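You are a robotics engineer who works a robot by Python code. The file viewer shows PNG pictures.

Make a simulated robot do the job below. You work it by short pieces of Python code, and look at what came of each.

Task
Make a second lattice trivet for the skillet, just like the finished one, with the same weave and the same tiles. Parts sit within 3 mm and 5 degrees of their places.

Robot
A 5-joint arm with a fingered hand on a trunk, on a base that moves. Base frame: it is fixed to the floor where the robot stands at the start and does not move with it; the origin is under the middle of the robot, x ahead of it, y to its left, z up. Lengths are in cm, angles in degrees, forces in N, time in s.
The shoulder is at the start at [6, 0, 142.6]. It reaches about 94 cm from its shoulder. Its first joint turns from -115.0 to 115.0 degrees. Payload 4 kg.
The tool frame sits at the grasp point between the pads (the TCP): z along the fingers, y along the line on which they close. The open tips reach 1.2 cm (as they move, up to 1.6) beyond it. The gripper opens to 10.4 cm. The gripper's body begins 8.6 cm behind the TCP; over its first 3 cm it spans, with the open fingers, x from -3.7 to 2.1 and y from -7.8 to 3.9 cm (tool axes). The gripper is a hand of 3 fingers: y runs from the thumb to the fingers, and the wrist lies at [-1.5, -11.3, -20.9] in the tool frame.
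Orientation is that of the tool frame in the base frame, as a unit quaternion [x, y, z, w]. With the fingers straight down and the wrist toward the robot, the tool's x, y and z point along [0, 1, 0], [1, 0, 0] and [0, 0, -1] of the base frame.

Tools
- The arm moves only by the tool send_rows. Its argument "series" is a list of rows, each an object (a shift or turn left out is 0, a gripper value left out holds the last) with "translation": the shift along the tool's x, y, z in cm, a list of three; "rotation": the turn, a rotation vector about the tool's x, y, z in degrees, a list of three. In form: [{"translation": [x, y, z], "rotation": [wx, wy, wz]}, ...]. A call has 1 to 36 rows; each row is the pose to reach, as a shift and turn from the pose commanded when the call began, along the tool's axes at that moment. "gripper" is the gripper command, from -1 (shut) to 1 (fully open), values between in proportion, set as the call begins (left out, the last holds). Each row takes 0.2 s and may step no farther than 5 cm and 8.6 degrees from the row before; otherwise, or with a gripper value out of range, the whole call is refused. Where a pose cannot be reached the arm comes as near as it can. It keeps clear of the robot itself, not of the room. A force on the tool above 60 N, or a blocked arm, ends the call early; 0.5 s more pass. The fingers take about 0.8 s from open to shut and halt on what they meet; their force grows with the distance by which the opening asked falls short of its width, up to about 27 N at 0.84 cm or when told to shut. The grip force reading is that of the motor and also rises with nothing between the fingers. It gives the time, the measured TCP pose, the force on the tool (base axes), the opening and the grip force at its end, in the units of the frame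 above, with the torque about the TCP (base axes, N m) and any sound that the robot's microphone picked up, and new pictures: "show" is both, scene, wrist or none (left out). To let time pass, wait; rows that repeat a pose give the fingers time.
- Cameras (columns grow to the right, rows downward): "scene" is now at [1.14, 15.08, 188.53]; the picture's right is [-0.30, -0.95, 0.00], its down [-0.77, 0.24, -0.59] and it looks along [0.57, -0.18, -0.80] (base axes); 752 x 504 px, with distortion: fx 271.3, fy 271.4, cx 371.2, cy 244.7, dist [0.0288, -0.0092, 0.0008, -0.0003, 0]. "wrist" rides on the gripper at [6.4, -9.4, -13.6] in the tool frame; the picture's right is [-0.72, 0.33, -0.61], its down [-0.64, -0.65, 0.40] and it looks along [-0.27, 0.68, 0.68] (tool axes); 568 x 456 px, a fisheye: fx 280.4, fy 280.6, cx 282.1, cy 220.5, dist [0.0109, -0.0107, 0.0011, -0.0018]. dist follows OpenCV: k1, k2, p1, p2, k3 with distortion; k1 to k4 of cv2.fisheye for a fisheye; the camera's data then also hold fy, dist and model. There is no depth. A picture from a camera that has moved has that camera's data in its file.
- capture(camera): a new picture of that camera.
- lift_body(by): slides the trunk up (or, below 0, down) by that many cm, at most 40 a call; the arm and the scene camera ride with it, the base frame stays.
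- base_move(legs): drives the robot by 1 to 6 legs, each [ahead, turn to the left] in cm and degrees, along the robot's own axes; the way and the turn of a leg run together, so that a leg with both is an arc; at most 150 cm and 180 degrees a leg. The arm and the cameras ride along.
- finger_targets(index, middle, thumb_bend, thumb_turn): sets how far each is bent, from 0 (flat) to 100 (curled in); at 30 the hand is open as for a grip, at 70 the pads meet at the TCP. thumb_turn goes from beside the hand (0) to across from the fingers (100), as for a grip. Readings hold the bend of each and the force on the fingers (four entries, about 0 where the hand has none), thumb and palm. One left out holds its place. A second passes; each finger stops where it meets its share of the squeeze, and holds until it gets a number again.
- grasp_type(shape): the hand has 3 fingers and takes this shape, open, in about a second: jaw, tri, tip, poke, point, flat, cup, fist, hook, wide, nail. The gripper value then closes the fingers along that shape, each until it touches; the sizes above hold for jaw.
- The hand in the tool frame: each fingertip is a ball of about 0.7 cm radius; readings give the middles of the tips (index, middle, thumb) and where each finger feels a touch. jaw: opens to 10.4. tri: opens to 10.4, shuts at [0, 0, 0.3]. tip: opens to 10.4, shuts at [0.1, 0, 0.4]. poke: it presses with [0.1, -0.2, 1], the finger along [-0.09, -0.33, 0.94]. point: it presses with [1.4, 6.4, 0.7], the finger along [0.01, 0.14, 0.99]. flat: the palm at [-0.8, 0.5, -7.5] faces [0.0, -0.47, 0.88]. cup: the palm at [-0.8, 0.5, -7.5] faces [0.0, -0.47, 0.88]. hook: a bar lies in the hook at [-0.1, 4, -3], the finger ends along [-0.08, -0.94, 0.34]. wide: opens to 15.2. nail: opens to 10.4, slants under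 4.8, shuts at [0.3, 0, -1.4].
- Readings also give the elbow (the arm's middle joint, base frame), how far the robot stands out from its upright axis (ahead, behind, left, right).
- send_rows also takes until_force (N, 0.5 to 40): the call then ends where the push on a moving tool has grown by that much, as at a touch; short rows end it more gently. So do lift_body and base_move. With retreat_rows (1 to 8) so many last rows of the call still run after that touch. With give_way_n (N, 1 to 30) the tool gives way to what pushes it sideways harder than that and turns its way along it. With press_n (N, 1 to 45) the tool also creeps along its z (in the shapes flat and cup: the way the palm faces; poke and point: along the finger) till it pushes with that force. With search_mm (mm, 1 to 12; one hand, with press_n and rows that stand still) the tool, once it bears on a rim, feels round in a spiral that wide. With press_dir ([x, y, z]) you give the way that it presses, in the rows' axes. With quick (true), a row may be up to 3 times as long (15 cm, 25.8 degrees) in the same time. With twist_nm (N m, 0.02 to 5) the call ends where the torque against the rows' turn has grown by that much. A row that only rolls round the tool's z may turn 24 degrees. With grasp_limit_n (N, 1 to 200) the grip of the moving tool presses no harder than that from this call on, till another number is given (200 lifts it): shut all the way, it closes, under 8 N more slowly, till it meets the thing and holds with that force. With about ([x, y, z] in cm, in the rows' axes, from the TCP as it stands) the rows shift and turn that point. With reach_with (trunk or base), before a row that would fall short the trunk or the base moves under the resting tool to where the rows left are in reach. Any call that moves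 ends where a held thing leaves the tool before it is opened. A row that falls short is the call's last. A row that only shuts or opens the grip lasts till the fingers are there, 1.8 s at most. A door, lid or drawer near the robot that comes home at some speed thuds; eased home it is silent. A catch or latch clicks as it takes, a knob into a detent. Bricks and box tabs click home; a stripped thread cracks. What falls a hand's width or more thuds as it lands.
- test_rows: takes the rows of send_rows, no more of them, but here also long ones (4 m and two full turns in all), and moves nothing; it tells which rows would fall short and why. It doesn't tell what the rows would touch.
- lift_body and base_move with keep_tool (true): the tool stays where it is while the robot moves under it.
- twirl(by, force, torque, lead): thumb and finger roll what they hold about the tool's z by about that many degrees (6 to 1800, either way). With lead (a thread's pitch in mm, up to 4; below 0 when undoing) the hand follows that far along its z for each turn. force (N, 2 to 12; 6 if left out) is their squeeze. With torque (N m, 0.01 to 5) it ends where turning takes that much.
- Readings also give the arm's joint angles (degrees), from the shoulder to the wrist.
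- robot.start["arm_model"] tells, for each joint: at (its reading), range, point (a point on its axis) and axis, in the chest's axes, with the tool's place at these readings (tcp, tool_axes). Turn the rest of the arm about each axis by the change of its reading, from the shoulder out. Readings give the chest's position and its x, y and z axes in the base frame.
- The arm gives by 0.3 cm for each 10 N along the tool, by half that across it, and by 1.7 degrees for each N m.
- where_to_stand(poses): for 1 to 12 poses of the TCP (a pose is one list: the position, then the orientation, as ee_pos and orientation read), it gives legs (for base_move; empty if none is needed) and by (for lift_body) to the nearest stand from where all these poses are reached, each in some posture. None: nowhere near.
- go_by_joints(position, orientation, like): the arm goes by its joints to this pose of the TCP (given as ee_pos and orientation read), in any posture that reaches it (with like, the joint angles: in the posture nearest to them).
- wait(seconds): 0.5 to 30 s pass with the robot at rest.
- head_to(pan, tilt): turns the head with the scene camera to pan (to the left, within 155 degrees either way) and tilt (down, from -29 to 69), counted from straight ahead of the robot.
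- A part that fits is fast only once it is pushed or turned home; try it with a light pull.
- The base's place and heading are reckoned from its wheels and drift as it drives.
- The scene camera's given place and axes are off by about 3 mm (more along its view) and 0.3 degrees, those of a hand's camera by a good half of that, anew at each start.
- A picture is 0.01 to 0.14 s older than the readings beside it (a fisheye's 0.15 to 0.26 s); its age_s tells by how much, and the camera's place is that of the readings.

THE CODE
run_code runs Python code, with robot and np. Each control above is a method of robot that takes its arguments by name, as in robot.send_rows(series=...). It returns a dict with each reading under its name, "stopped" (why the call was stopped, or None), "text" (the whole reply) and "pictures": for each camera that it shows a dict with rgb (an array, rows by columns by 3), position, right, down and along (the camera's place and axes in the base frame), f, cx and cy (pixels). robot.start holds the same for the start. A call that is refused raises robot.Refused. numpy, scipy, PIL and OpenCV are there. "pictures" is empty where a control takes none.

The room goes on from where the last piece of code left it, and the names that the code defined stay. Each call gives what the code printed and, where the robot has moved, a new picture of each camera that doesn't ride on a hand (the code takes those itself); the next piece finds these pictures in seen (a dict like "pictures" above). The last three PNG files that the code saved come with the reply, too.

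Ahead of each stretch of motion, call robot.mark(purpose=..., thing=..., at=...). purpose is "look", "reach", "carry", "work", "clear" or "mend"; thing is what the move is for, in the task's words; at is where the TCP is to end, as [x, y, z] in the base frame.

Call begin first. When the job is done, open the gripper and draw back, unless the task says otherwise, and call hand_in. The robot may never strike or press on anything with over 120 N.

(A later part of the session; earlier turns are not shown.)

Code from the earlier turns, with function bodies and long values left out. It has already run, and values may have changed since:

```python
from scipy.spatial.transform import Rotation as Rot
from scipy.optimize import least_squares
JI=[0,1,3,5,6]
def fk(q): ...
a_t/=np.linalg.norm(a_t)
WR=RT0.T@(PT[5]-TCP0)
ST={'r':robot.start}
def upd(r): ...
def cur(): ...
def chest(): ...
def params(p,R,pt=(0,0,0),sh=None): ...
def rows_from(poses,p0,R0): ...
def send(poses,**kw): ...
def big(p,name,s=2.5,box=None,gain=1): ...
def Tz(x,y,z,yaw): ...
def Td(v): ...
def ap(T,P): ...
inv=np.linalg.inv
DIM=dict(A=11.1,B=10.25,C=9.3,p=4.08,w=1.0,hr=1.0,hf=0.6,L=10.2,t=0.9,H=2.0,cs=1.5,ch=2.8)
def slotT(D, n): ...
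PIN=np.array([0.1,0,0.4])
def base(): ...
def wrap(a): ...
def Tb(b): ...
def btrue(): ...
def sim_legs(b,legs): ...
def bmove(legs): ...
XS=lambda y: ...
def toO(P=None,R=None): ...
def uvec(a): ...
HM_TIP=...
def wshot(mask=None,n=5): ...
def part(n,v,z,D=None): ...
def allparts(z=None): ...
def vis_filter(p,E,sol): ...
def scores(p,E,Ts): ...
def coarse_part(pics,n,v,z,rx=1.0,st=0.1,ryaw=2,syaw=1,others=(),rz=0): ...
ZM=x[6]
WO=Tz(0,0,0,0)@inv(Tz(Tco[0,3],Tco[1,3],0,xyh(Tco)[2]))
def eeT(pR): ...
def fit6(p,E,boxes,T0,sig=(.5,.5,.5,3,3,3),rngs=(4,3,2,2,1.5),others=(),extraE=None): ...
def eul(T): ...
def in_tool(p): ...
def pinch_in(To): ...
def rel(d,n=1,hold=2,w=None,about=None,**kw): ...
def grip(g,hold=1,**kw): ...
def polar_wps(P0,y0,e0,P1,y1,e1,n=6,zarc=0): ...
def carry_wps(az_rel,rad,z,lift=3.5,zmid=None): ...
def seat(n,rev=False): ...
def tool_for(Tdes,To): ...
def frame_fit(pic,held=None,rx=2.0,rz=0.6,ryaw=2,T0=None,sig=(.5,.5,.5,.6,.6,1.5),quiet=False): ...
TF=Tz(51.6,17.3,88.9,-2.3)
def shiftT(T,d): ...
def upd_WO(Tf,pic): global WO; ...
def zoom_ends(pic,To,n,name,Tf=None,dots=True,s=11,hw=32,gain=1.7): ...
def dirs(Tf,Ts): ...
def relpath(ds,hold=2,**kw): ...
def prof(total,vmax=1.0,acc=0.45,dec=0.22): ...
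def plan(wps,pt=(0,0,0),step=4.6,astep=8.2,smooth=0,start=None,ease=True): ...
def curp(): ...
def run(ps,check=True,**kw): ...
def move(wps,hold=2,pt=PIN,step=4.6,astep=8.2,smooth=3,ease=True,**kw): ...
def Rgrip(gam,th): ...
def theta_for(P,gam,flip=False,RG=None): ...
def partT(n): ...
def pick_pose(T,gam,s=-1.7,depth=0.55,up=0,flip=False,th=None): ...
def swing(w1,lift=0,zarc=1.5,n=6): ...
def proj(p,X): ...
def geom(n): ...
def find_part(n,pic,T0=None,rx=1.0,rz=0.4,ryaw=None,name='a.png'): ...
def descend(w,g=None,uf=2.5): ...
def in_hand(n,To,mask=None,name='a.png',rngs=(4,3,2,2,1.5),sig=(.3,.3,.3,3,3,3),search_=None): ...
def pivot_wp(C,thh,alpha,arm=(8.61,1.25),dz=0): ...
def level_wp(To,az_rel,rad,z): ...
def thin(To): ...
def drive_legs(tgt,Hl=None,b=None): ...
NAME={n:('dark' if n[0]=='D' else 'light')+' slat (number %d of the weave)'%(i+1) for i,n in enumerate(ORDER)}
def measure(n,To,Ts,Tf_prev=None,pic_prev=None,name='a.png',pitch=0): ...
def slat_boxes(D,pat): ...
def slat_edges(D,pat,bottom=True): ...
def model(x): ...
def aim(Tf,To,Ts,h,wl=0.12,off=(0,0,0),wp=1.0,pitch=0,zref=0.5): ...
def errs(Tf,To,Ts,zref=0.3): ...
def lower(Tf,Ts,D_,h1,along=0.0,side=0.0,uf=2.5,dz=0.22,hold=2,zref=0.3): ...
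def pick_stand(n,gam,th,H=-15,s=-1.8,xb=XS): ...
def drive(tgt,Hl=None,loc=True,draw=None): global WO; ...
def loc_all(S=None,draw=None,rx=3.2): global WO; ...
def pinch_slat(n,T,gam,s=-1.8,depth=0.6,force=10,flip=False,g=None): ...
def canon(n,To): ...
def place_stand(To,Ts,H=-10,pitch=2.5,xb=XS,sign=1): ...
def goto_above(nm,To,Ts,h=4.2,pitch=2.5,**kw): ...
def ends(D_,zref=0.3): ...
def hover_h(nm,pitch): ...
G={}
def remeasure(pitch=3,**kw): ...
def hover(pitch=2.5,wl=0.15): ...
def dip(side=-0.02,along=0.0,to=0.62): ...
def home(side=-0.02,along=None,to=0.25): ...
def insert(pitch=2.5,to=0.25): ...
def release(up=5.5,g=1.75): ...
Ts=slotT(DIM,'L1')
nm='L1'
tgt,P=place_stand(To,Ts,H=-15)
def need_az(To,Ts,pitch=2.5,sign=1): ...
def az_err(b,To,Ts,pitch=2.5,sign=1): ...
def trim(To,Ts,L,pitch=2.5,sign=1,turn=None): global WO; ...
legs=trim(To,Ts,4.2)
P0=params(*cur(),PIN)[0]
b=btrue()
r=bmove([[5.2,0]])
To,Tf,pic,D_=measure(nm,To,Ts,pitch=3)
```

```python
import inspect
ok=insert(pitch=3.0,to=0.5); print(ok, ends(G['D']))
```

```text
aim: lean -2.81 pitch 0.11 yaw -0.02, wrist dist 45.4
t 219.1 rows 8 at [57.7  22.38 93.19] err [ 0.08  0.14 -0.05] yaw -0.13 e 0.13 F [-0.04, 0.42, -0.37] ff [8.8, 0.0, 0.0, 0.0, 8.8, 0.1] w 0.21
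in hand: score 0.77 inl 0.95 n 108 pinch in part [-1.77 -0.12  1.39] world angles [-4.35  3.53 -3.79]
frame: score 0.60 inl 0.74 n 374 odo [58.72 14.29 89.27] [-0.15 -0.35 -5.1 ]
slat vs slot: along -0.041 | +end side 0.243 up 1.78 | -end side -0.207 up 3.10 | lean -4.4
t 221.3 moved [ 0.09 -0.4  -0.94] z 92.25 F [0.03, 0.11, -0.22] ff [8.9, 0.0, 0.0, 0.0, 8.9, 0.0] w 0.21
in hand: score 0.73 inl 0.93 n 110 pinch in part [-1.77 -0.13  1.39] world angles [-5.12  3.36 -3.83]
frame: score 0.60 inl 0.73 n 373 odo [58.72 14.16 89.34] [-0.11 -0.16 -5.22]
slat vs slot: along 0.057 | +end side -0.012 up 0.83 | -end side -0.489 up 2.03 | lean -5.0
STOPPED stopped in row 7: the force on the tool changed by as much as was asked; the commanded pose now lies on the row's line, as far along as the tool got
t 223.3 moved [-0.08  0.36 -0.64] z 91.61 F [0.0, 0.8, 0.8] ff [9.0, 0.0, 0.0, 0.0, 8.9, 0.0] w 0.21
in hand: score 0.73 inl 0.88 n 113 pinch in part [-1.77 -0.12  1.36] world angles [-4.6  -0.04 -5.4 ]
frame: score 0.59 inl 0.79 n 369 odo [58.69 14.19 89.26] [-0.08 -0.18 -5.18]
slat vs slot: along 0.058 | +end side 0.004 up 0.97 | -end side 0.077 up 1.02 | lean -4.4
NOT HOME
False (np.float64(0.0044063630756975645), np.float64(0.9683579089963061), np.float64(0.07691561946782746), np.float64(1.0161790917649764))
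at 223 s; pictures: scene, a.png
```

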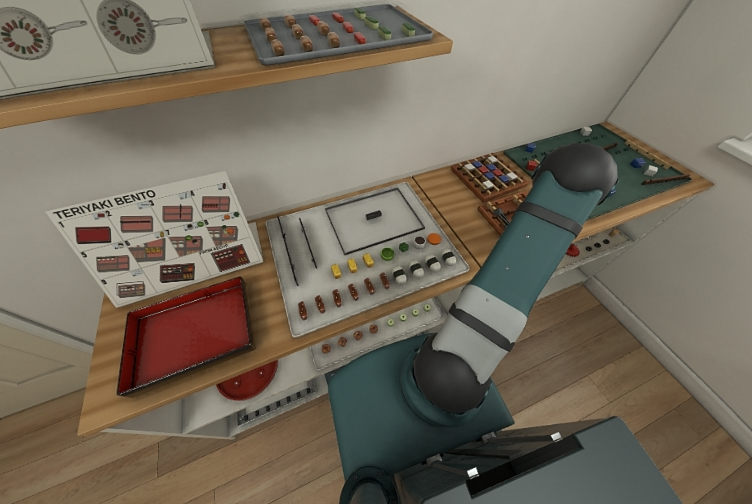

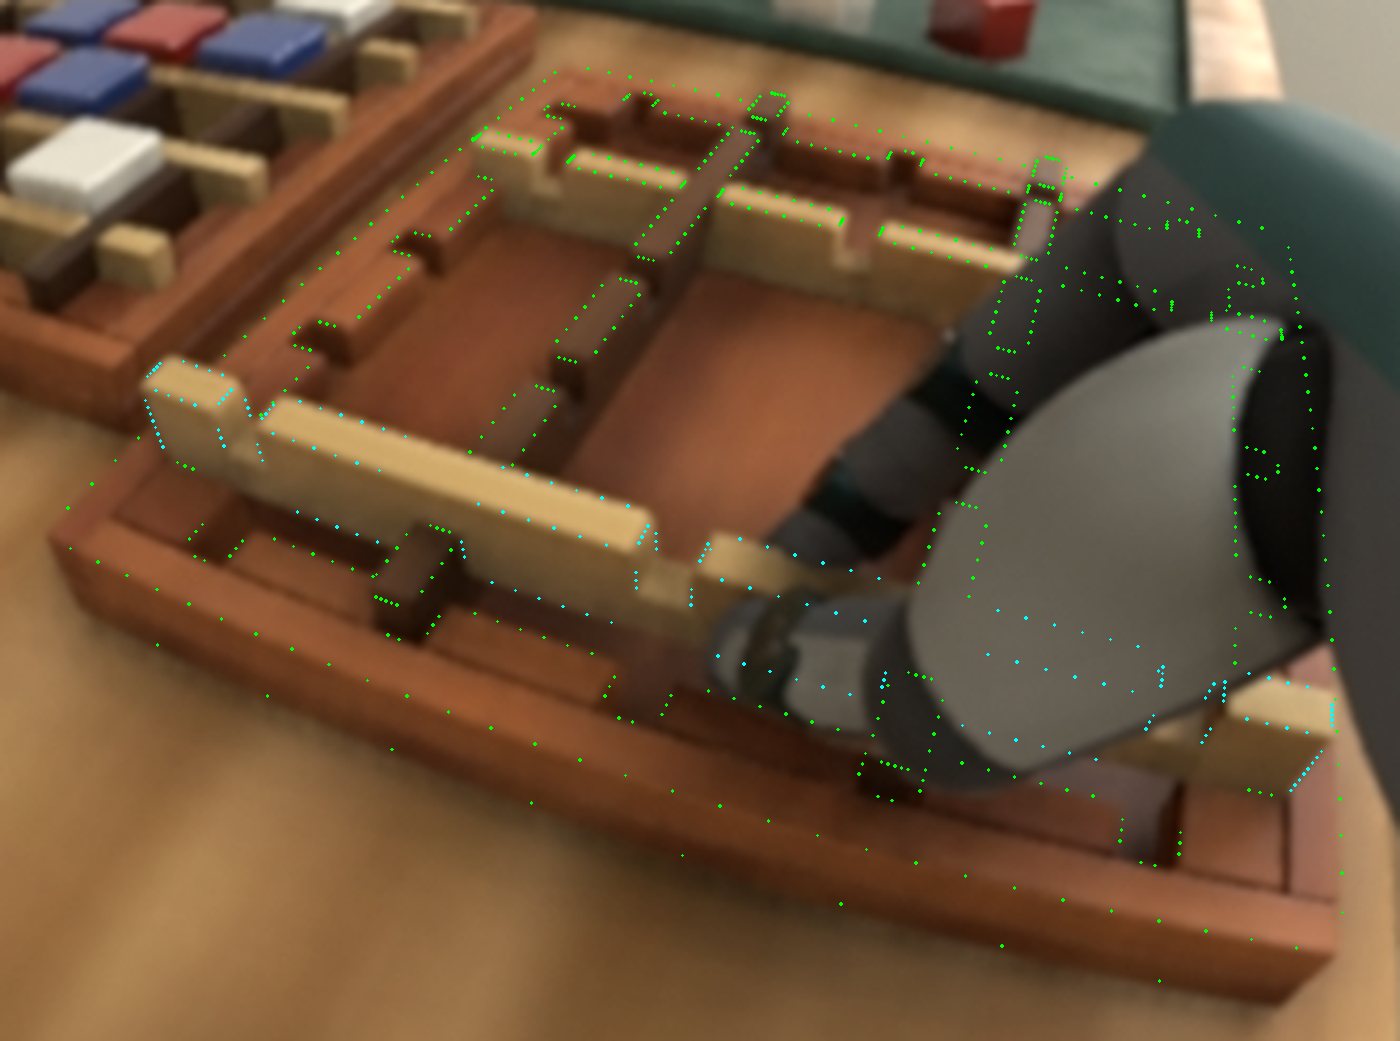

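```python
pic=G['pic']; 
from PIL import Image
im=Image.fromarray(np.clip(pic['rgb'],0,255).astype(np.uint8)); print(im.size)
```

```text
(568, 456)
at 223 s; pictures: none, as the robot has not moved
```

```python
zoom_ends(pic,G['To'],G['nm'],'b.png',Tf=G['Tf'],dots=False,s=9,hw=40,gain=1.5)
p=in_tool(pic); uv=proj(p,ap(G['To'],[4.01,0,1.0]))[0].astype(int); big(p,'c.png',10,(uv[0]-50,uv[1]-40,uv[0]+50,uv[1]+50),1.6)
print(G['D'])
```

```text
[[ 1.    0.    0.    0.06]
 [-0.    1.    0.08  0.02]
 [-0.   -0.08  1.    0.99]
 [ 0.    0.    0.    1.  ]]
at 223 s; pictures: b.png, c.png
```

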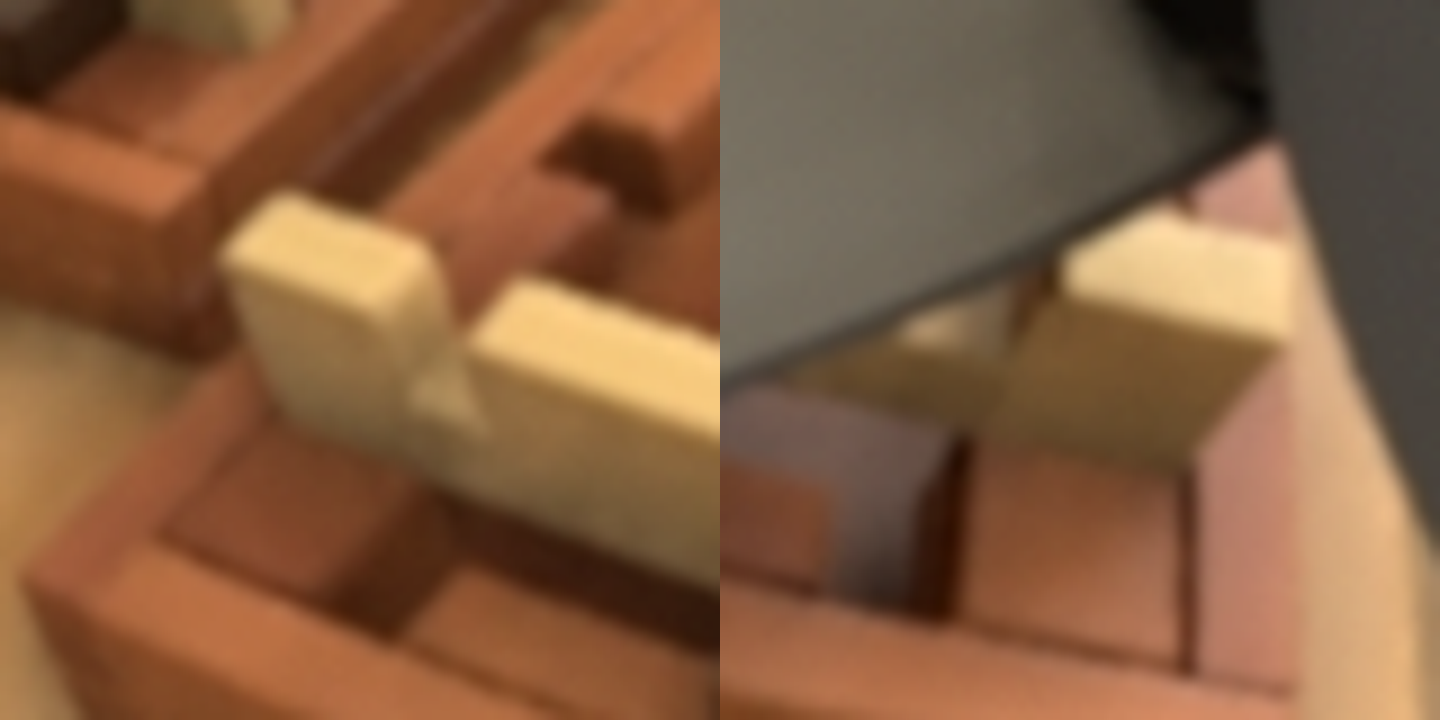

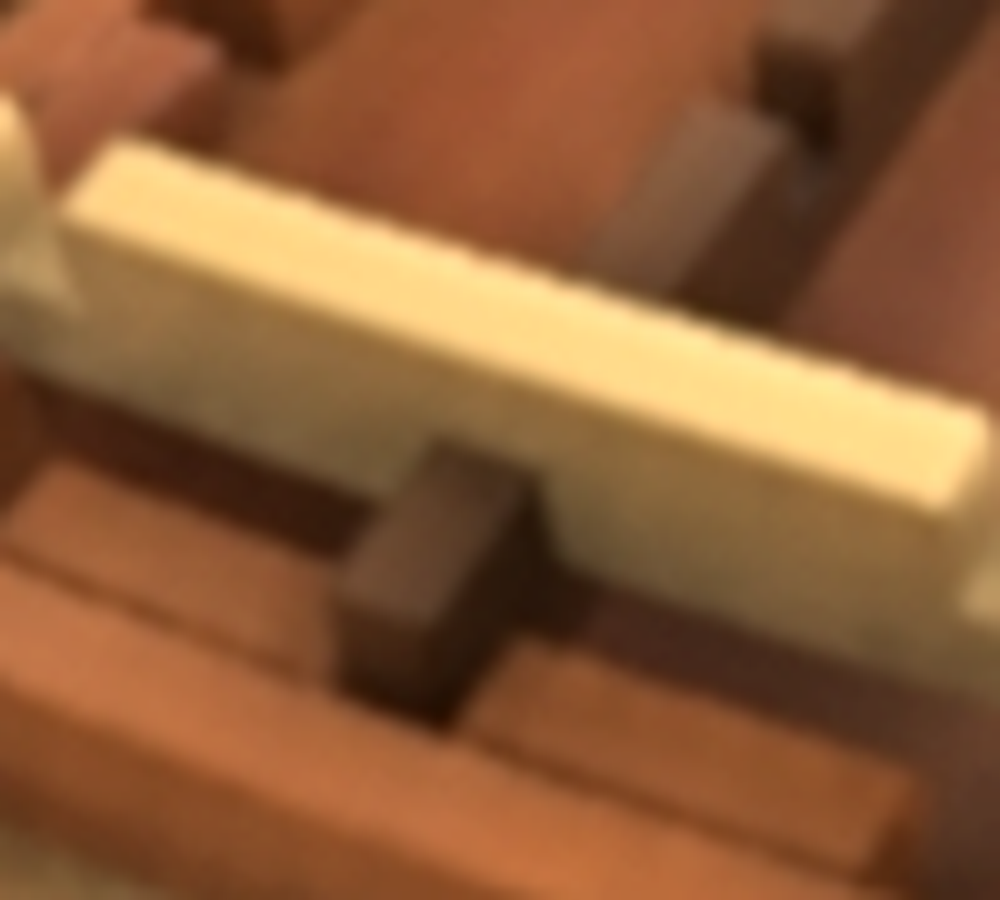

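```python
Rs=dirs(G['Tf'],G['Ts']); d=np.array([-0.06,-0.07,0.0])
robot.mark(purpose='carry',thing=NAME['L1'],at=list(params(*cur(),PIN)[0]+[0,0,-0.5]))
r=relpath([Rs@v for v in [d]+[d+[0,0,-0.12*k] for k in range(1,6)]],until_force=5); remeasure();
```

```text
t 225.0 moved [-0.15 -0.16 -0.54] z 91.07 F [0.14, -1.88, 3.2] ff [10.4, 0.0, 0.1, 0.1, 13.6, 0.0] w 0.21
in hand: score 0.74 inl 0.90 n 113 pinch in part [-1.76 -0.1   1.31] world angles [-2.82 -4.24 -4.71]
frame: score 0.60 inl 0.75 n 376 odo [58.6  14.11 89.16] [ 0.11 -0.1  -5.18]
slat vs slot: along 0.086 | +end side 0.068 up 1.42 | -end side -0.099 up -0.00 | lean -2.7
at 225 s; pictures: scene, a.png
```

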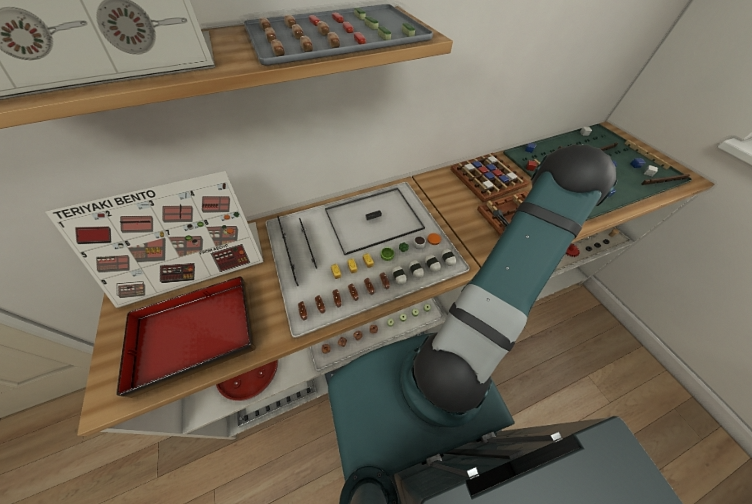

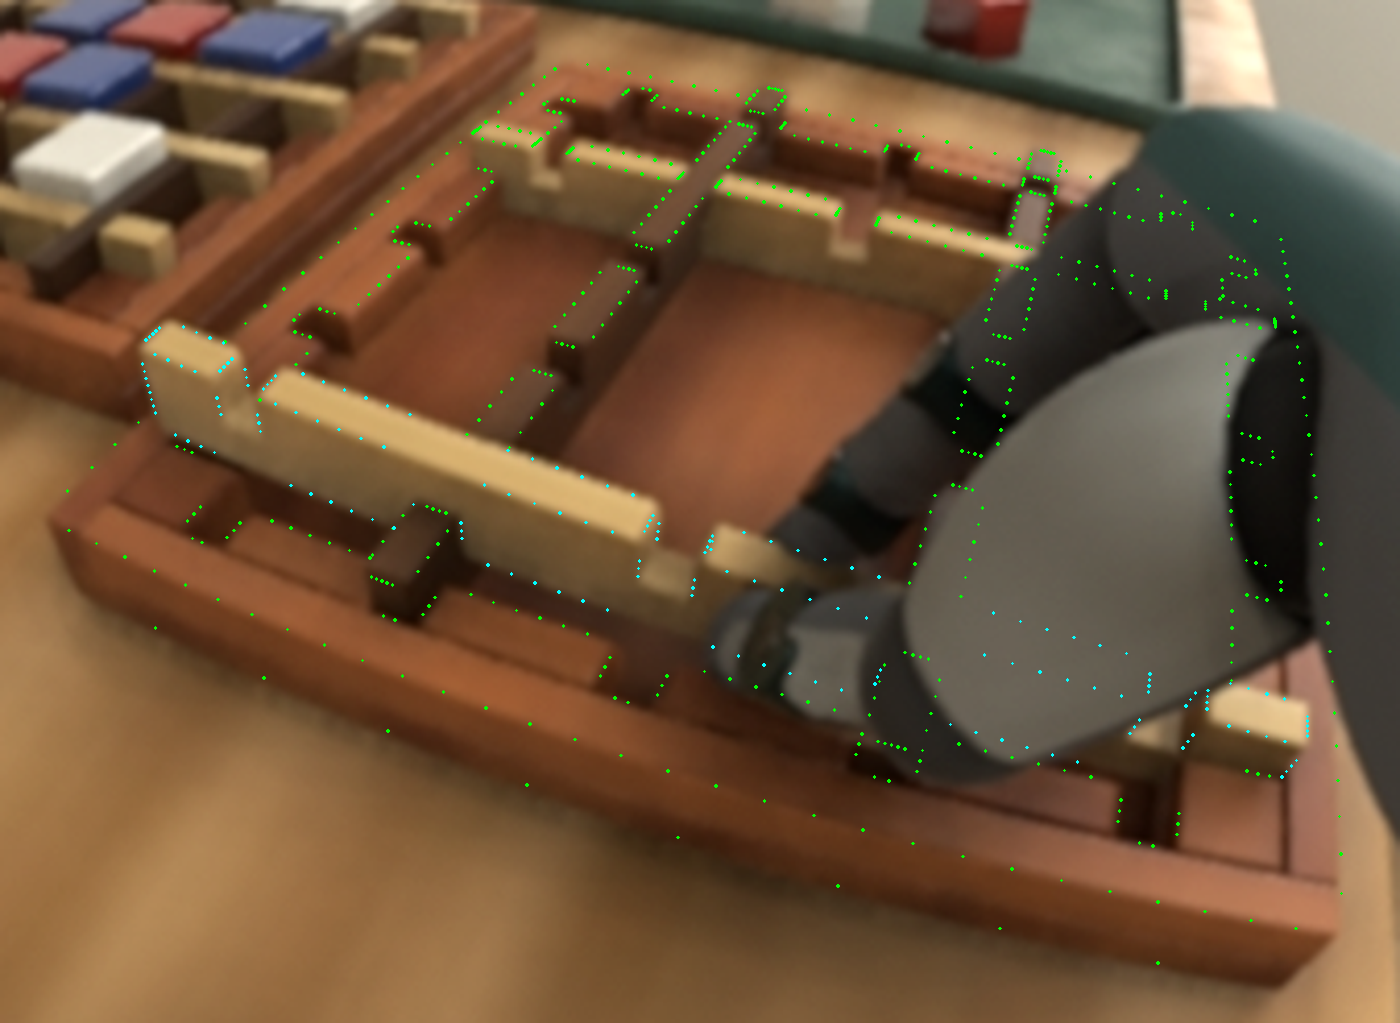

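```python
print(DIM)
pic=G['pic']; p=in_tool(pic); uv=proj(p,ap(G['To'],[4.01,0,1.0]))[0].astype(int); big(p,'c.png',12,(uv[0]-40,uv[1]-40,uv[0]+40,uv[1]+45),1.9)
```

```text
{'A': 11.2, 'B': 10.27, 'C': 9.28, 'p': 4.01, 'w': 0.93, 'hr': 1.1, 'hf': 0.7, 'L': 10.26, 't': 0.84, 'H': 1.96, 'cs': 1.54, 'ch': 2.6, 'wt': 0.49, 'wn': 0.45}
at 225 s; pictures: c.png
```

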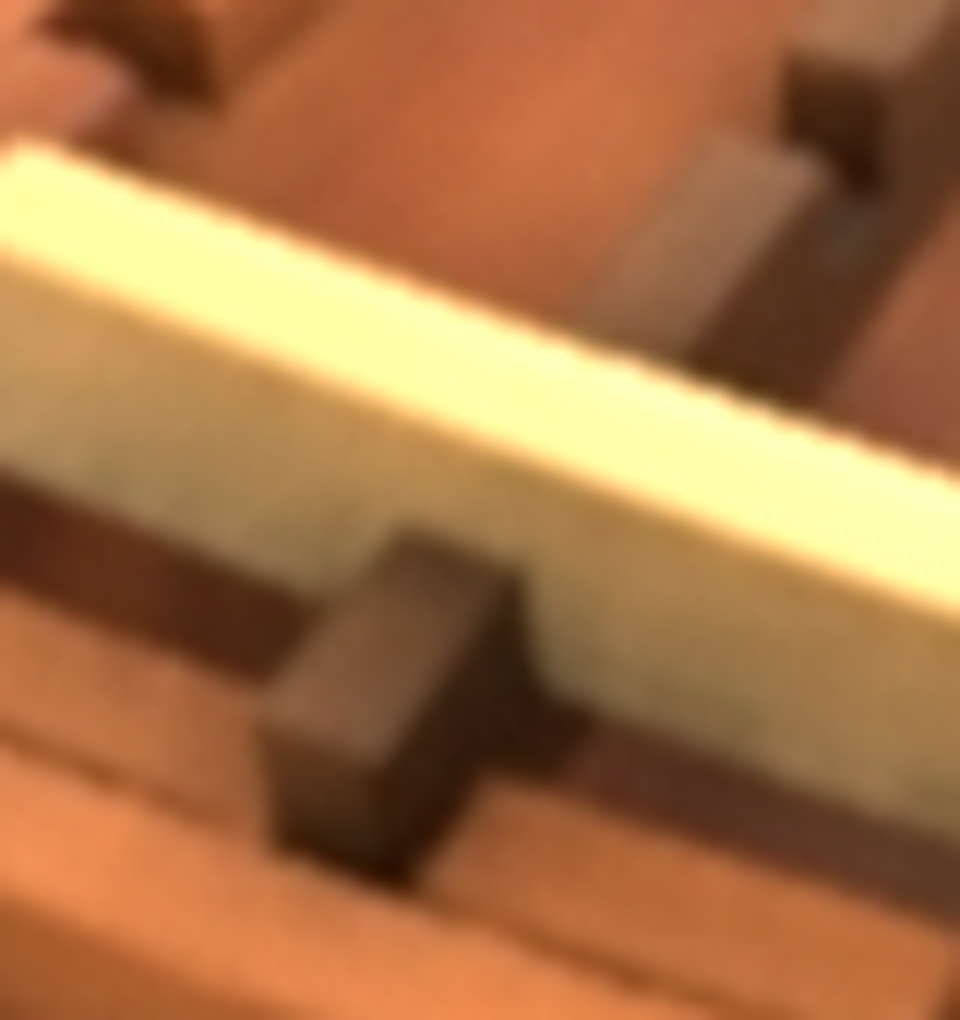

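```python
Rs=dirs(G['Tf'],G['Ts'])
robot.mark(purpose='mend',thing=NAME['L1'],at=list(params(*cur(),PIN)[0]+[-0.12,0,0.1]))
r=relpath([Rs@np.array(v) for v in [(-0.07,-0.02,0.07),(-0.14,-0.05,0.1)]],hold=3); remeasure();
```

```text
t 226.1 moved [ 0.02  0.03 -0.03] z 91.04 F [1.48, -1.13, 2.33] ff [10.1, 0.0, 0.0, 0.1, 12.6, 0.0] w 0.24
in hand: score 0.72 inl 0.92 n 105 pinch in part [-1.77 -0.07  1.34] world angles [-3.05 -0.89 -5.05]
frame: score 0.63 inl 0.76 n 387 odo [58.68 14.17 89.15] [ 0.01 -0.2  -5.2 ]
slat vs slot: along -0.018 | +end side -0.074 up 0.68 | -end side -0.124 up 0.45 | lean -3.1
at 226 s; pictures: scene, a.png
```

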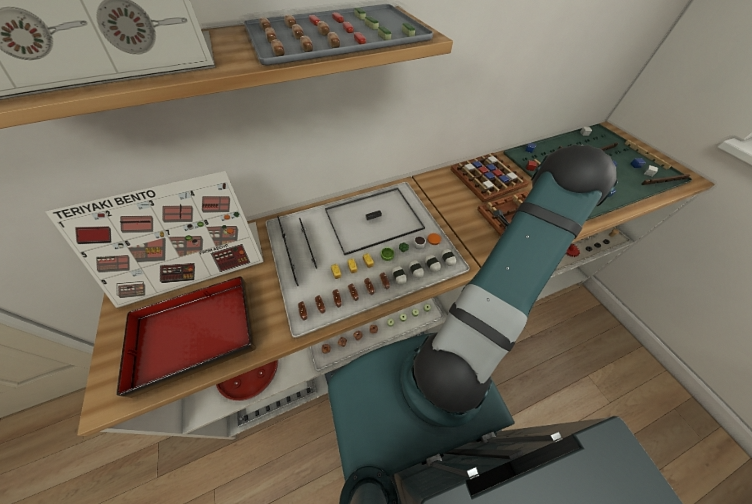

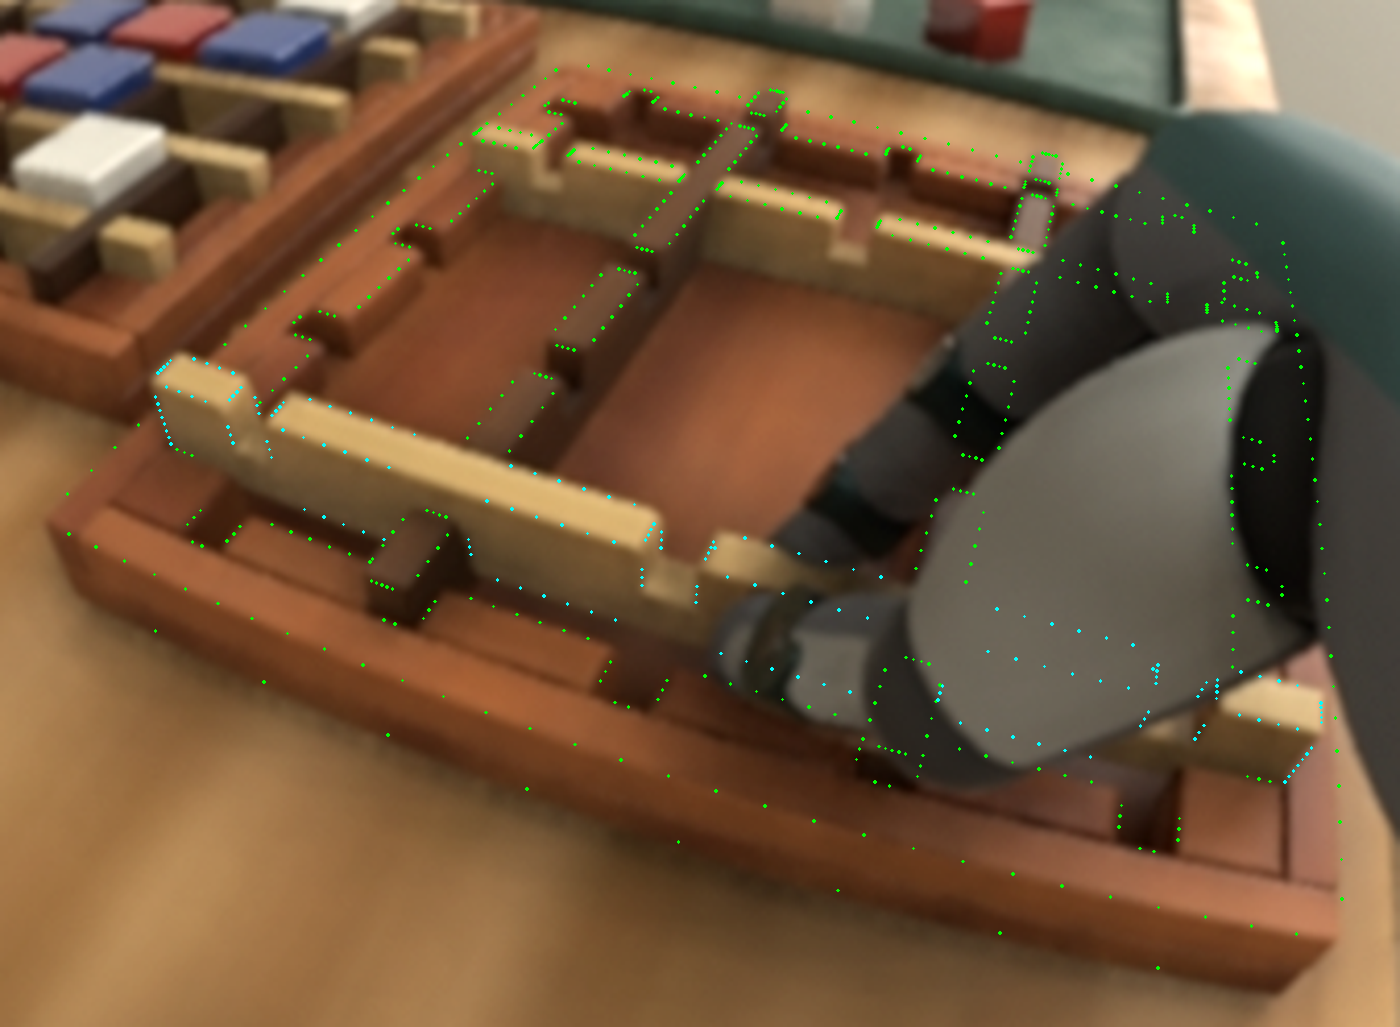

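```python
robot.mark(purpose='clear',thing=NAME['L1'],at=list(params(*cur(),PIN)[0]+[0,0,5.5]))
r=relpath([np.array([0,0,0.17])],hold=0)
release()
```

```text
t 226.8 moved [ 0.01 -0.01  0.05] z 91.09 F [1.2, -0.2, -1.0] ff [9.2, 0.0, 0.0, 0.1, 10.1, 0.1] w 0.24
base true [11.44 80.39 -7.2 ] frame z 89.15
t 228.1 None w 2.23 gf 0.0 ff [0.1, 0.0, 0.1, 0.0, 6.0, 0.0] tips [[0.11, 1.56, 0.43], [-0.89, -0.4, -4.91], [0.2, -1.94, 0.2]] F [0.41, -1.66, 1.81]
t 229.5 rows 4 at [57.62 22.41 96.05] err [ 0.03  0.21 -0.54] yaw 0.20 e 0.05 F [-0.2, -1.0, -0.1] ff [0.0, 0.0, 0.1, 0.0, 0.1, 0.0] w 2.04
frame: score 0.69 inl 0.83 n 396 odo [58.61 14.13 89.19] [-0.08 -0.19 -5.17]
base true [11.54 80.45 -7.23] frame z 89.19
seated inl 0.88 slat vs slot: along -0.017 | +end side -0.065 up 0.00 | -end side -0.054 up 0.02 | lean -1.1
at 230 s; pictures: scene, c.png
```

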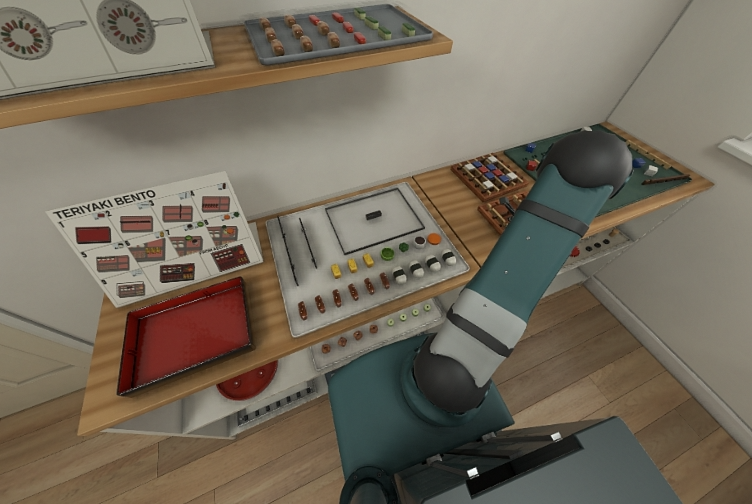

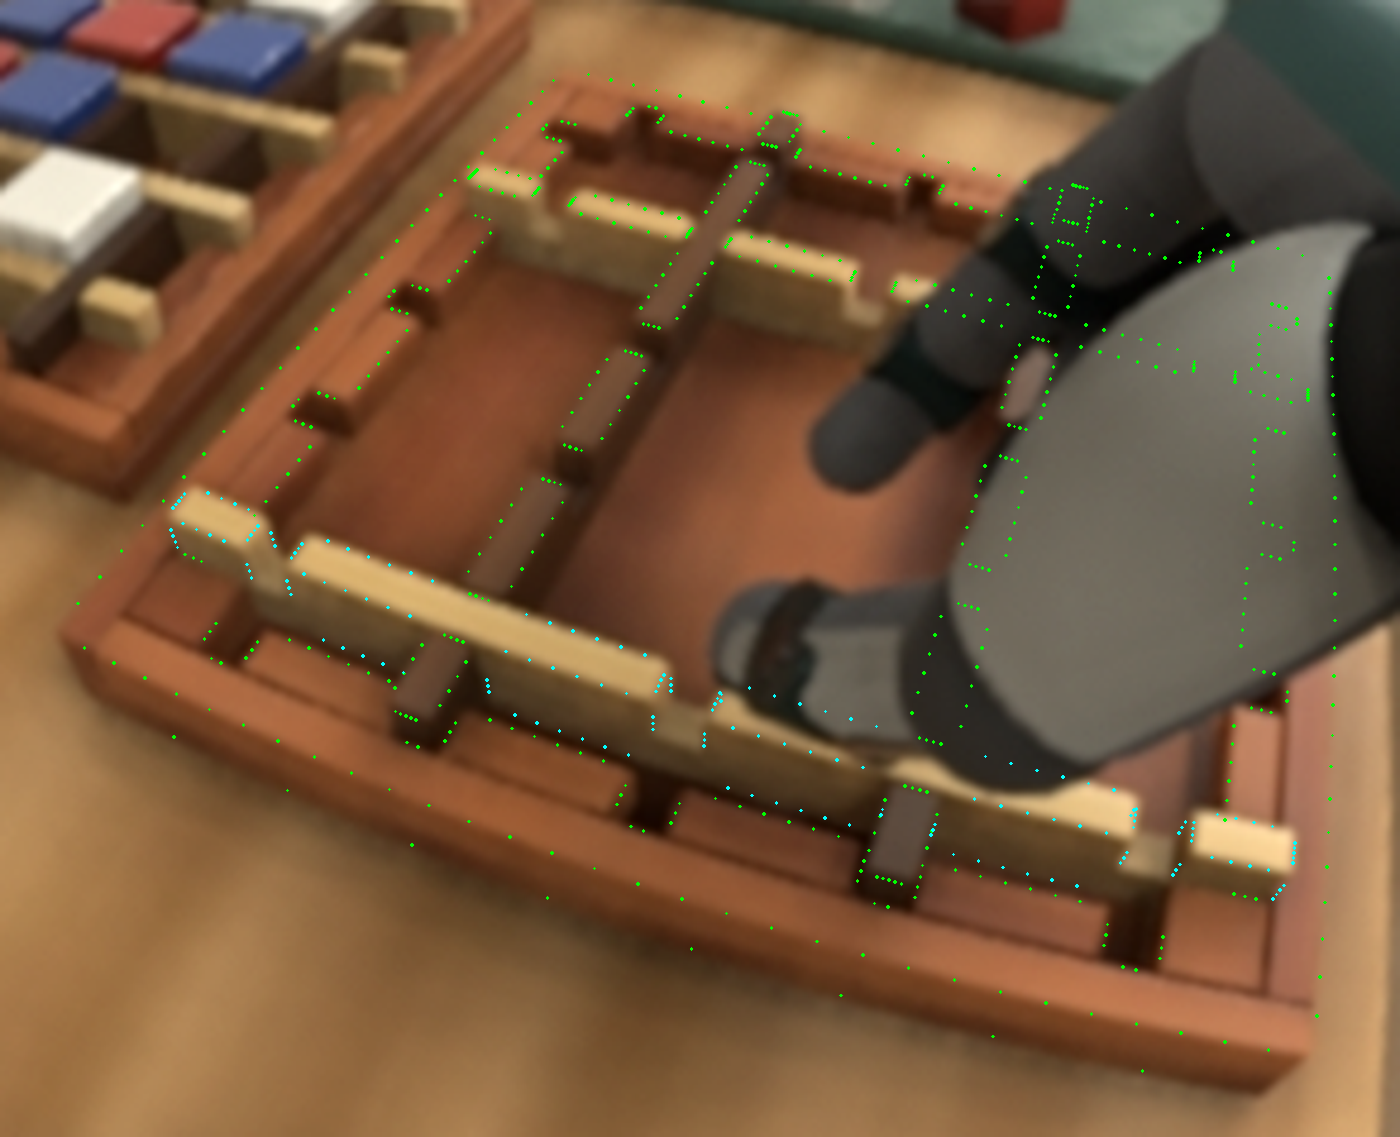

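```python
from PIL import ImageDraw
pic=wshot(HM_TIP); p=in_tool(pic); print(ST['r']['fingertips'],ST['r']['grip_width'])
box=(230,150,520,400); s=5; im=big(p,'a.png',s,box,1.5); dr=ImageDraw.Draw(im)
for y in np.arange(-7,0.1,1):
    for z in np.arange(-8,1.1,1):
        u=(proj(p,np.array([[0.2,y,z]]))[0]+.5-box[:2])*s; dr.ellipse([u[0]-3,u[1]-3,u[0]+3,u[1]+3],fill=(255,255,0)); dr.text((u[0]+4,u[1]),'%d,%d'%(y,z),fill=(0,255,255))
im.save('a.png'); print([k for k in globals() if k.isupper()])
```

```text
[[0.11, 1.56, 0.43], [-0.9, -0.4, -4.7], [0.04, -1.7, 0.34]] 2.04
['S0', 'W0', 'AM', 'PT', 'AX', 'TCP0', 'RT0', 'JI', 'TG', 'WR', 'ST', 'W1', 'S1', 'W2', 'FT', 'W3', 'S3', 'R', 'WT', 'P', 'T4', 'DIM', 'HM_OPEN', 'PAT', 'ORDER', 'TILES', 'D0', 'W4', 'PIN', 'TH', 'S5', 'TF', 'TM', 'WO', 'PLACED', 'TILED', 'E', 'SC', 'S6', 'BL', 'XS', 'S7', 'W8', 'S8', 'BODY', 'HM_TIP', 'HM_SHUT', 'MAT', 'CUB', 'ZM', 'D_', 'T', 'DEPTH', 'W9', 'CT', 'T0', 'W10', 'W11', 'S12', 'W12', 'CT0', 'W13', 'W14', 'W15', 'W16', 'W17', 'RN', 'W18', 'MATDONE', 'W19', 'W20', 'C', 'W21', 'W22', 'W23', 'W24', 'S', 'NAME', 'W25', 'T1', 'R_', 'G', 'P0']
at 230 s; pictures: a.png
```

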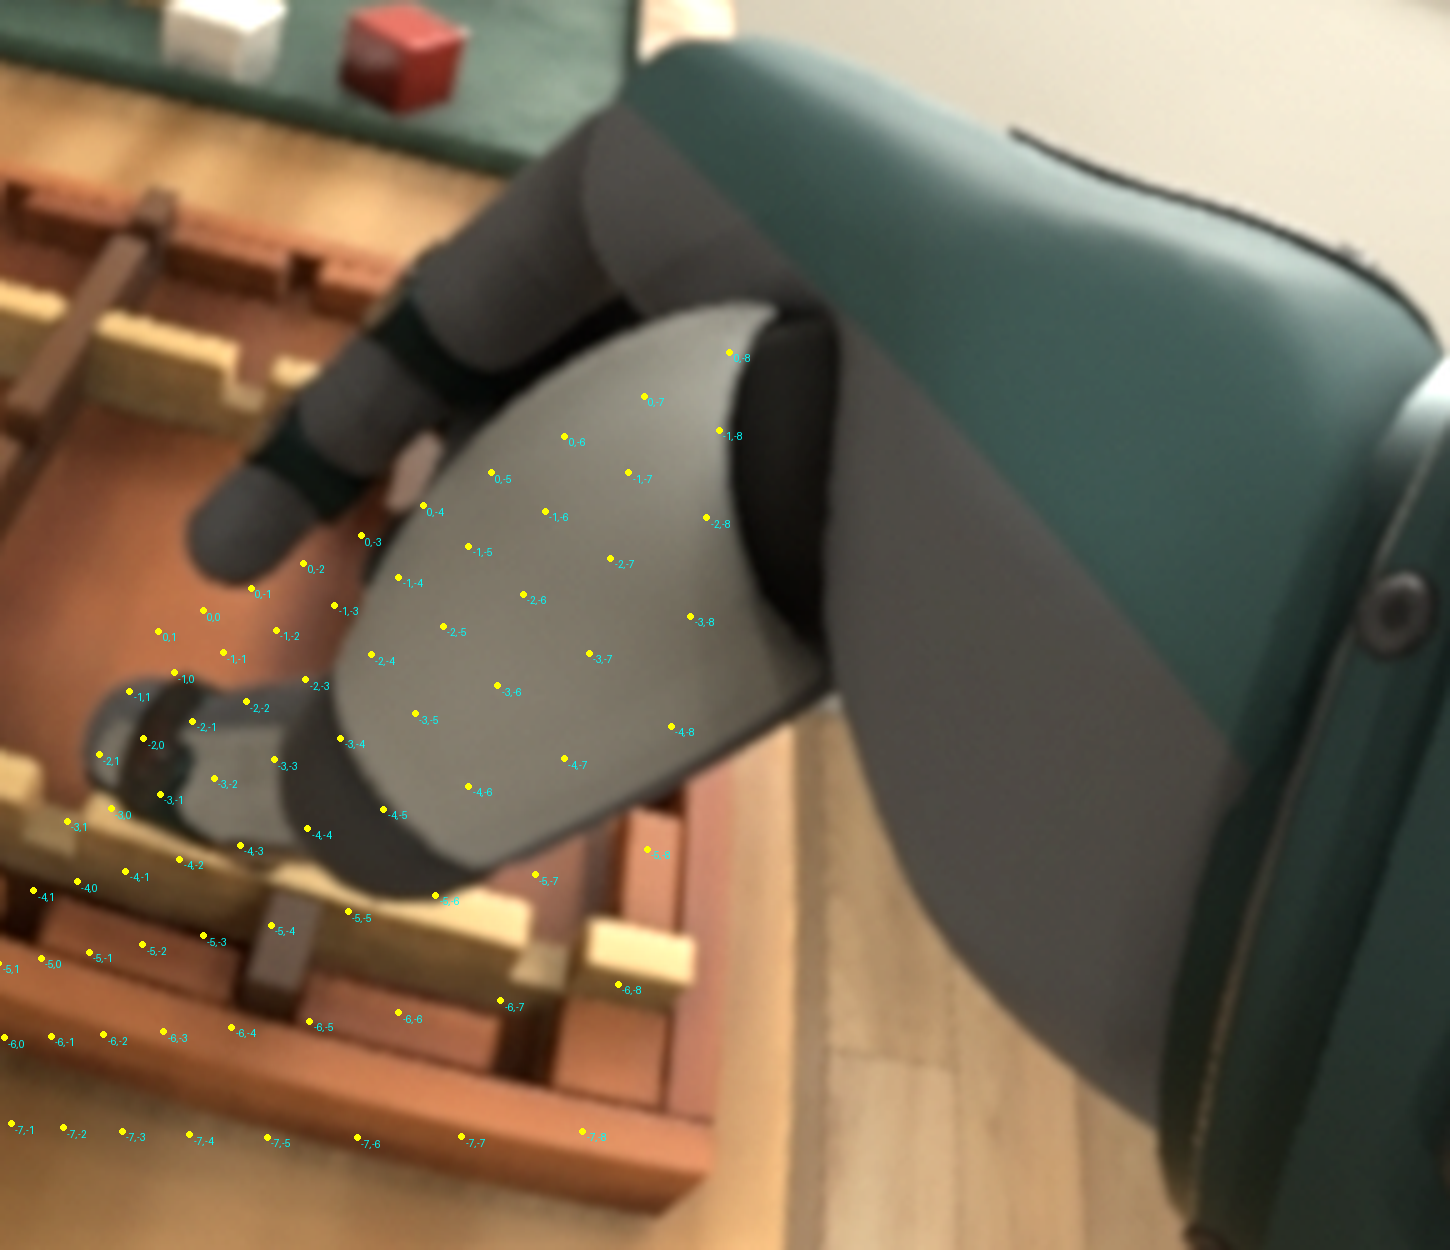

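```python
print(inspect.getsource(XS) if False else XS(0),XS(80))
print(ST['r']['text'][:1500])
for th in (36,38,40,42):
    tg=pick_stand('D1',-90,th,H=-15,s=-1.8)
    # in-hand pose if picked so
    R=Rgrip(-91.33,th); Tp=Tz(68.34,-28.87,ZM,-1.33); P=ap(Tp,[-1.8,0,1.41]); Tt=np.eye(4); Tt[:3,:3]=R; Tt[:3,3]=P-R@PIN; To=inv(Tt)@Tp
    print(place_stand(To,slotT(DIM,'D1'),H=0,sign=-1))
```

```text
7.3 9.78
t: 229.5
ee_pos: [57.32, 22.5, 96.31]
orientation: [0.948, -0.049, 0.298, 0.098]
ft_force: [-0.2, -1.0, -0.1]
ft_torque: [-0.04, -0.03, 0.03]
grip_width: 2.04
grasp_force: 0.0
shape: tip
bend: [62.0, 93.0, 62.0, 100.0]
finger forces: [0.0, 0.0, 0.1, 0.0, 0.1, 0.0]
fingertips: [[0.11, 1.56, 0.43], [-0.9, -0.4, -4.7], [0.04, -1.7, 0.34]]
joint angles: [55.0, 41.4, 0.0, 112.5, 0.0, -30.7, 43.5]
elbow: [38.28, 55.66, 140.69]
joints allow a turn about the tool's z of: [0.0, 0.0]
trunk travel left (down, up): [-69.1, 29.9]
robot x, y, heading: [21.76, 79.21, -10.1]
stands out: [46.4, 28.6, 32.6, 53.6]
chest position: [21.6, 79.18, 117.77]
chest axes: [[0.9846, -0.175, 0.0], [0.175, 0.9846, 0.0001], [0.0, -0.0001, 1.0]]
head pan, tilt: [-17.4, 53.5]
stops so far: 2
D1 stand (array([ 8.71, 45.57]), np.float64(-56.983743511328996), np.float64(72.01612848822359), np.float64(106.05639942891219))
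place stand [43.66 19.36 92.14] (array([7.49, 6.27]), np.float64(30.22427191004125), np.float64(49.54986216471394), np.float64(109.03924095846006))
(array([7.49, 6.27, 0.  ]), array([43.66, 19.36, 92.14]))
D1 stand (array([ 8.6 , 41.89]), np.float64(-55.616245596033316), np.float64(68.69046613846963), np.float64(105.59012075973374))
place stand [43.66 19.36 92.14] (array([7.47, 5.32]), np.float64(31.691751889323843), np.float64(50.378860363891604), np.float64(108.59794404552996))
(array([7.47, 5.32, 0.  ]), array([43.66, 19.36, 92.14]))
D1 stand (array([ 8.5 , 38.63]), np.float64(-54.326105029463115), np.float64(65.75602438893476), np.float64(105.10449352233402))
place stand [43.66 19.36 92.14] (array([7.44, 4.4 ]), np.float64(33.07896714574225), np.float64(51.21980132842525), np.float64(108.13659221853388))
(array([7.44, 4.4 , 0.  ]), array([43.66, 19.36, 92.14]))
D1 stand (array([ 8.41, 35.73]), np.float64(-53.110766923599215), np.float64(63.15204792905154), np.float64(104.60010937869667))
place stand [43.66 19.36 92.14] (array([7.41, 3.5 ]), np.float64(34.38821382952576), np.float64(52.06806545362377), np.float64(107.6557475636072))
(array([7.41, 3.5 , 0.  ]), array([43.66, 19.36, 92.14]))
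at 230 s; pictures: none, as the robot has not moved
```

```python
for j in robot.start['arm_model']['joints'] if isinstance(robot.start['arm_model'],dict) and 'joints' in robot.start['arm_model'] else [robot.start['arm_model']]: print(j)
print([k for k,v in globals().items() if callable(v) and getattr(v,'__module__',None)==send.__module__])
```

```text
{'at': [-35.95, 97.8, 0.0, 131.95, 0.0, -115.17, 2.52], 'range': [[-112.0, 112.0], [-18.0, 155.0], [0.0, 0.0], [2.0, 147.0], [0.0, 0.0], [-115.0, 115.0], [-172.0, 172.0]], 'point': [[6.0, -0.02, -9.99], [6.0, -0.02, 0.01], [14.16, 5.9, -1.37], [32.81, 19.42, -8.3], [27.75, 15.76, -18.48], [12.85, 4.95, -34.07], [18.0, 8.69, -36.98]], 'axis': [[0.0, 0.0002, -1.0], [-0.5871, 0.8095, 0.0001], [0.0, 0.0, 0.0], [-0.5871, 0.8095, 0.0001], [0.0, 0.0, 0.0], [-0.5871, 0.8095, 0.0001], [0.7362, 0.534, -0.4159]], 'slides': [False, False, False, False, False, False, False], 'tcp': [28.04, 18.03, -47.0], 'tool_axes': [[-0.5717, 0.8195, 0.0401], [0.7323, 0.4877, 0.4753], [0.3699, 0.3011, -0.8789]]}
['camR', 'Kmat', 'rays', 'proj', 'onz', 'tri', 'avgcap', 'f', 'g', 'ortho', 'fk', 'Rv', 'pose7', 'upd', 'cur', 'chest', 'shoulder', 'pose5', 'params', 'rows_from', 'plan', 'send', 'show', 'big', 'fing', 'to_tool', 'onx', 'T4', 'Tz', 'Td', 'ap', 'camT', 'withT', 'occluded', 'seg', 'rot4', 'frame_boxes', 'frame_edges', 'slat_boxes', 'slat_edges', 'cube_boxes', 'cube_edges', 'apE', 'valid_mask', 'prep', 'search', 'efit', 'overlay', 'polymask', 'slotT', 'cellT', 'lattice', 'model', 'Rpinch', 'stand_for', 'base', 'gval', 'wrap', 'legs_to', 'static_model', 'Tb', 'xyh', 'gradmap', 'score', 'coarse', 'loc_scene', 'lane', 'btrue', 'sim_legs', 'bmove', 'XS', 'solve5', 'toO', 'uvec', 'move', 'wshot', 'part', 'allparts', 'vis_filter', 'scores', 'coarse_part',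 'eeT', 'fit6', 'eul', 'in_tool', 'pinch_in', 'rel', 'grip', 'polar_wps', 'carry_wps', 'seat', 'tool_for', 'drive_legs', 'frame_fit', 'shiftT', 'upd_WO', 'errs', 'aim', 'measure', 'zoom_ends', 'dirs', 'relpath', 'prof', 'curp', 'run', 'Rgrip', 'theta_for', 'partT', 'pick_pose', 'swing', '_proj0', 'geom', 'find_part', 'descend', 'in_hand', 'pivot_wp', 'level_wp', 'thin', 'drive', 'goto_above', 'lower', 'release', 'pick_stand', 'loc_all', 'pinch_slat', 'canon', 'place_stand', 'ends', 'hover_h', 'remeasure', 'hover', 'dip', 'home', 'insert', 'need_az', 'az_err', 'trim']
at 230 s; pictures: none, as the robot has not moved
```

```python
def ideal_To(th,s=-1.8,depth=0.55):
    R=Rgrip(-90,th); P=np.array([s,0,DIM['H']-depth]); Tt=np.eye(4); Tt[:3,:3]=R; Tt[:3,3]=P-R@PIN; return inv(Tt)
def as_here(Tt,b):
    """tool pose Tt (world) seen from a stand b, moved to the present stand"""
    return Tb(base())@inv(Tb(np.array(b,float)))@Tt
To=ideal_To(41); tg,P=place_stand(To,slotT(DIM,'D1'),H=0,sign=-1)
for h in (0,5,10):
    Tt=as_here(TF@slotT(DIM,'D1')@Td([0,0,h,0,2.5,0])@inv(To),tg); pr=params(Tt[:3,3],Tt[:3,:3],PIN); print(h,pr)
    ps=plan([(pr[0],pr[1],pr[2])],PIN,step=14,astep=25,ease=False); print(len(ps),robot.test_rows(series=rows_from(ps,*curp()))['text'][:600])
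print(params(*cur(),PIN))
```

```text
place stand [43.66 19.36 92.14] (array([7.42, 3.95]), np.float64(33.74318359349108), np.float64(51.64329910590654), np.float64(107.89857042825774))
0 (array([60.13, 88.03, 90.64]), np.float64(150.4372427699505), np.float64(-51.00852849749242), np.float64(23.61892694082948), np.float64(53.0470829603923))
7 would fall short: row 5, 6, 7 (row 5: the arm can't take that pose from this posture; short by 6.4 cm and 16.0 degrees; another posture of the arm reaches the last pose; with reach_with the robot looks for a place from which the rows are in reach)
fingertips at the last pose, as now bent (base frame): [[58.6, 88.5, 91.1], [61.6, 91.7, 94.5], [61.8, 87.7, 91.2]]
5 (array([60.13, 88.03, 95.64]), np.float64(150.4372427699505), np.float64(-51.00852849749242), np.float64(23.61892694082948), np.float64(52.203249512944346))
7 would fall short: row 5, 6, 7 (row 5: the arm can't take that pose from this posture; short by 6.4 cm and 16.0 degrees; another posture of the arm reaches the last pose; with reach_with the robot looks for a place from which the rows are in reach)
fingertips at the last pose, as now bent (base frame): [[58.6, 88.5, 96.1], [61.6, 91.7, 99.5], [61.8, 87.7, 96.2]]
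10 (array([ 60.13,  88.03, 100.64]), np.float64(150.4372427699505), np.float64(-51.00852849749242), np.float64(23.61892694082948), np.float64(51.830160223702805))
7 would fall short: row 5, 6, 7 (row 5: the arm can't take that pose from this posture; short by 6.4 cm and 16.0 degrees; another posture of the arm reaches the last pose; with reach_with the robot looks for a place from which the rows are in reach)
fingertips at the last pose, as now bent (base frame): [[58.6, 88.5, 101.1], [61.6, 91.6, 104.5], [61.8, 87.6, 101.2]]
(array([57.62, 22.41, 96.05]), np.float64(-108.40455262963233), np.float64(56.83456589468127), np.float64(-64.96371869419777), np.float64(44.72135860023199))
at 230 s; pictures: scene
```

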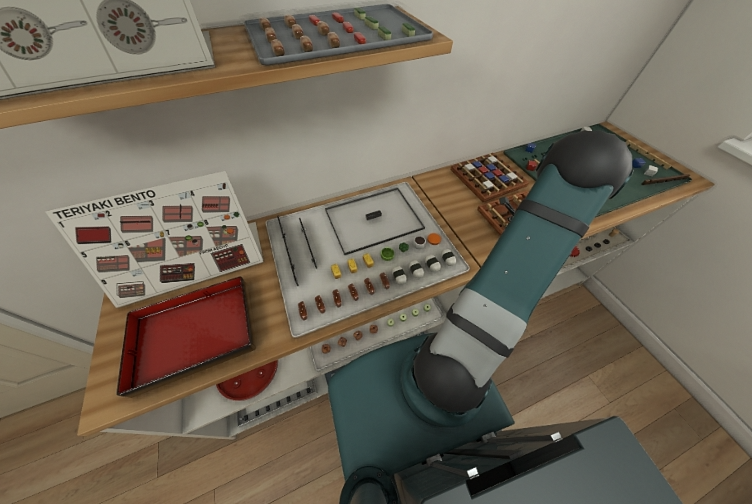

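```python
for h in (0,10):
    Tt=as_here(TF@slotT(DIM,'D1')@Td([0,0,h,0,2.5,0])@inv(To),tg); pr=params(Tt[:3,3],Tt[:3,:3],PIN)
    ps=plan(swing(pr[:3]),PIN,step=14,astep=25,ease=False); print(len(ps),robot.test_rows(series=rows_from(ps,*curp()))['text'][:600])
def ik(p,R,q0=None):
    c,C=chest(); q0=np.array(ST['r']['joint angles'],float) if q0 is None else q0
    def f(v):
        q=np.zeros(7); q[JI]=v; a,b=fk(q); return np.r_[c+C@a-p,30*Rot.from_matrix((C@b).T@R).as_rotvec()]
    _,yaw,e,az,d=params(p,R); v0=q0[JI].copy(); v0[0]=base()[2]-az; v0[4]=az-yaw; v0[3]=v0[1]+0-e
    s=least_squares(f,v0); return s.x,s.cost
Tt=as_here(TF@slotT(DIM,'D1')@Td([0,0,0,0,2.5,0])@inv(To),tg); print(ik(Tt[:3,3],Tt[:3,:3]))
```

```text
11 would fall short: row 8, 9, 10, 11 (row 8: the arm can't take that pose from this posture; short by 6.0 cm and 328.0 degrees; another posture of the arm reaches the last pose; with reach_with the robot looks for a place from which the rows are in reach)
fingertips at the last pose, as now bent (base frame): [[58.6, 88.5, 91.1], [61.6, 91.7, 94.5], [61.8, 87.7, 91.2]]
11 would fall short: row 8, 9, 10, 11 (row 8: the arm can't take that pose from this posture; short by 6.0 cm and 328.0 degrees; another posture of the arm reaches the last pose; with reach_with the robot looks for a place from which the rows are in reach)
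fingertips at the last pose, as now bent (base frame): [[58.6, 88.5, 101.1], [61.6, 91.6, 104.5], [61.8, 87.6, 101.2]]
(array([ -33.69,   54.48,   93.42,   83.12, -126.82]), np.float64(0.00021550302776649491))
at 230 s; pictures: scene
```

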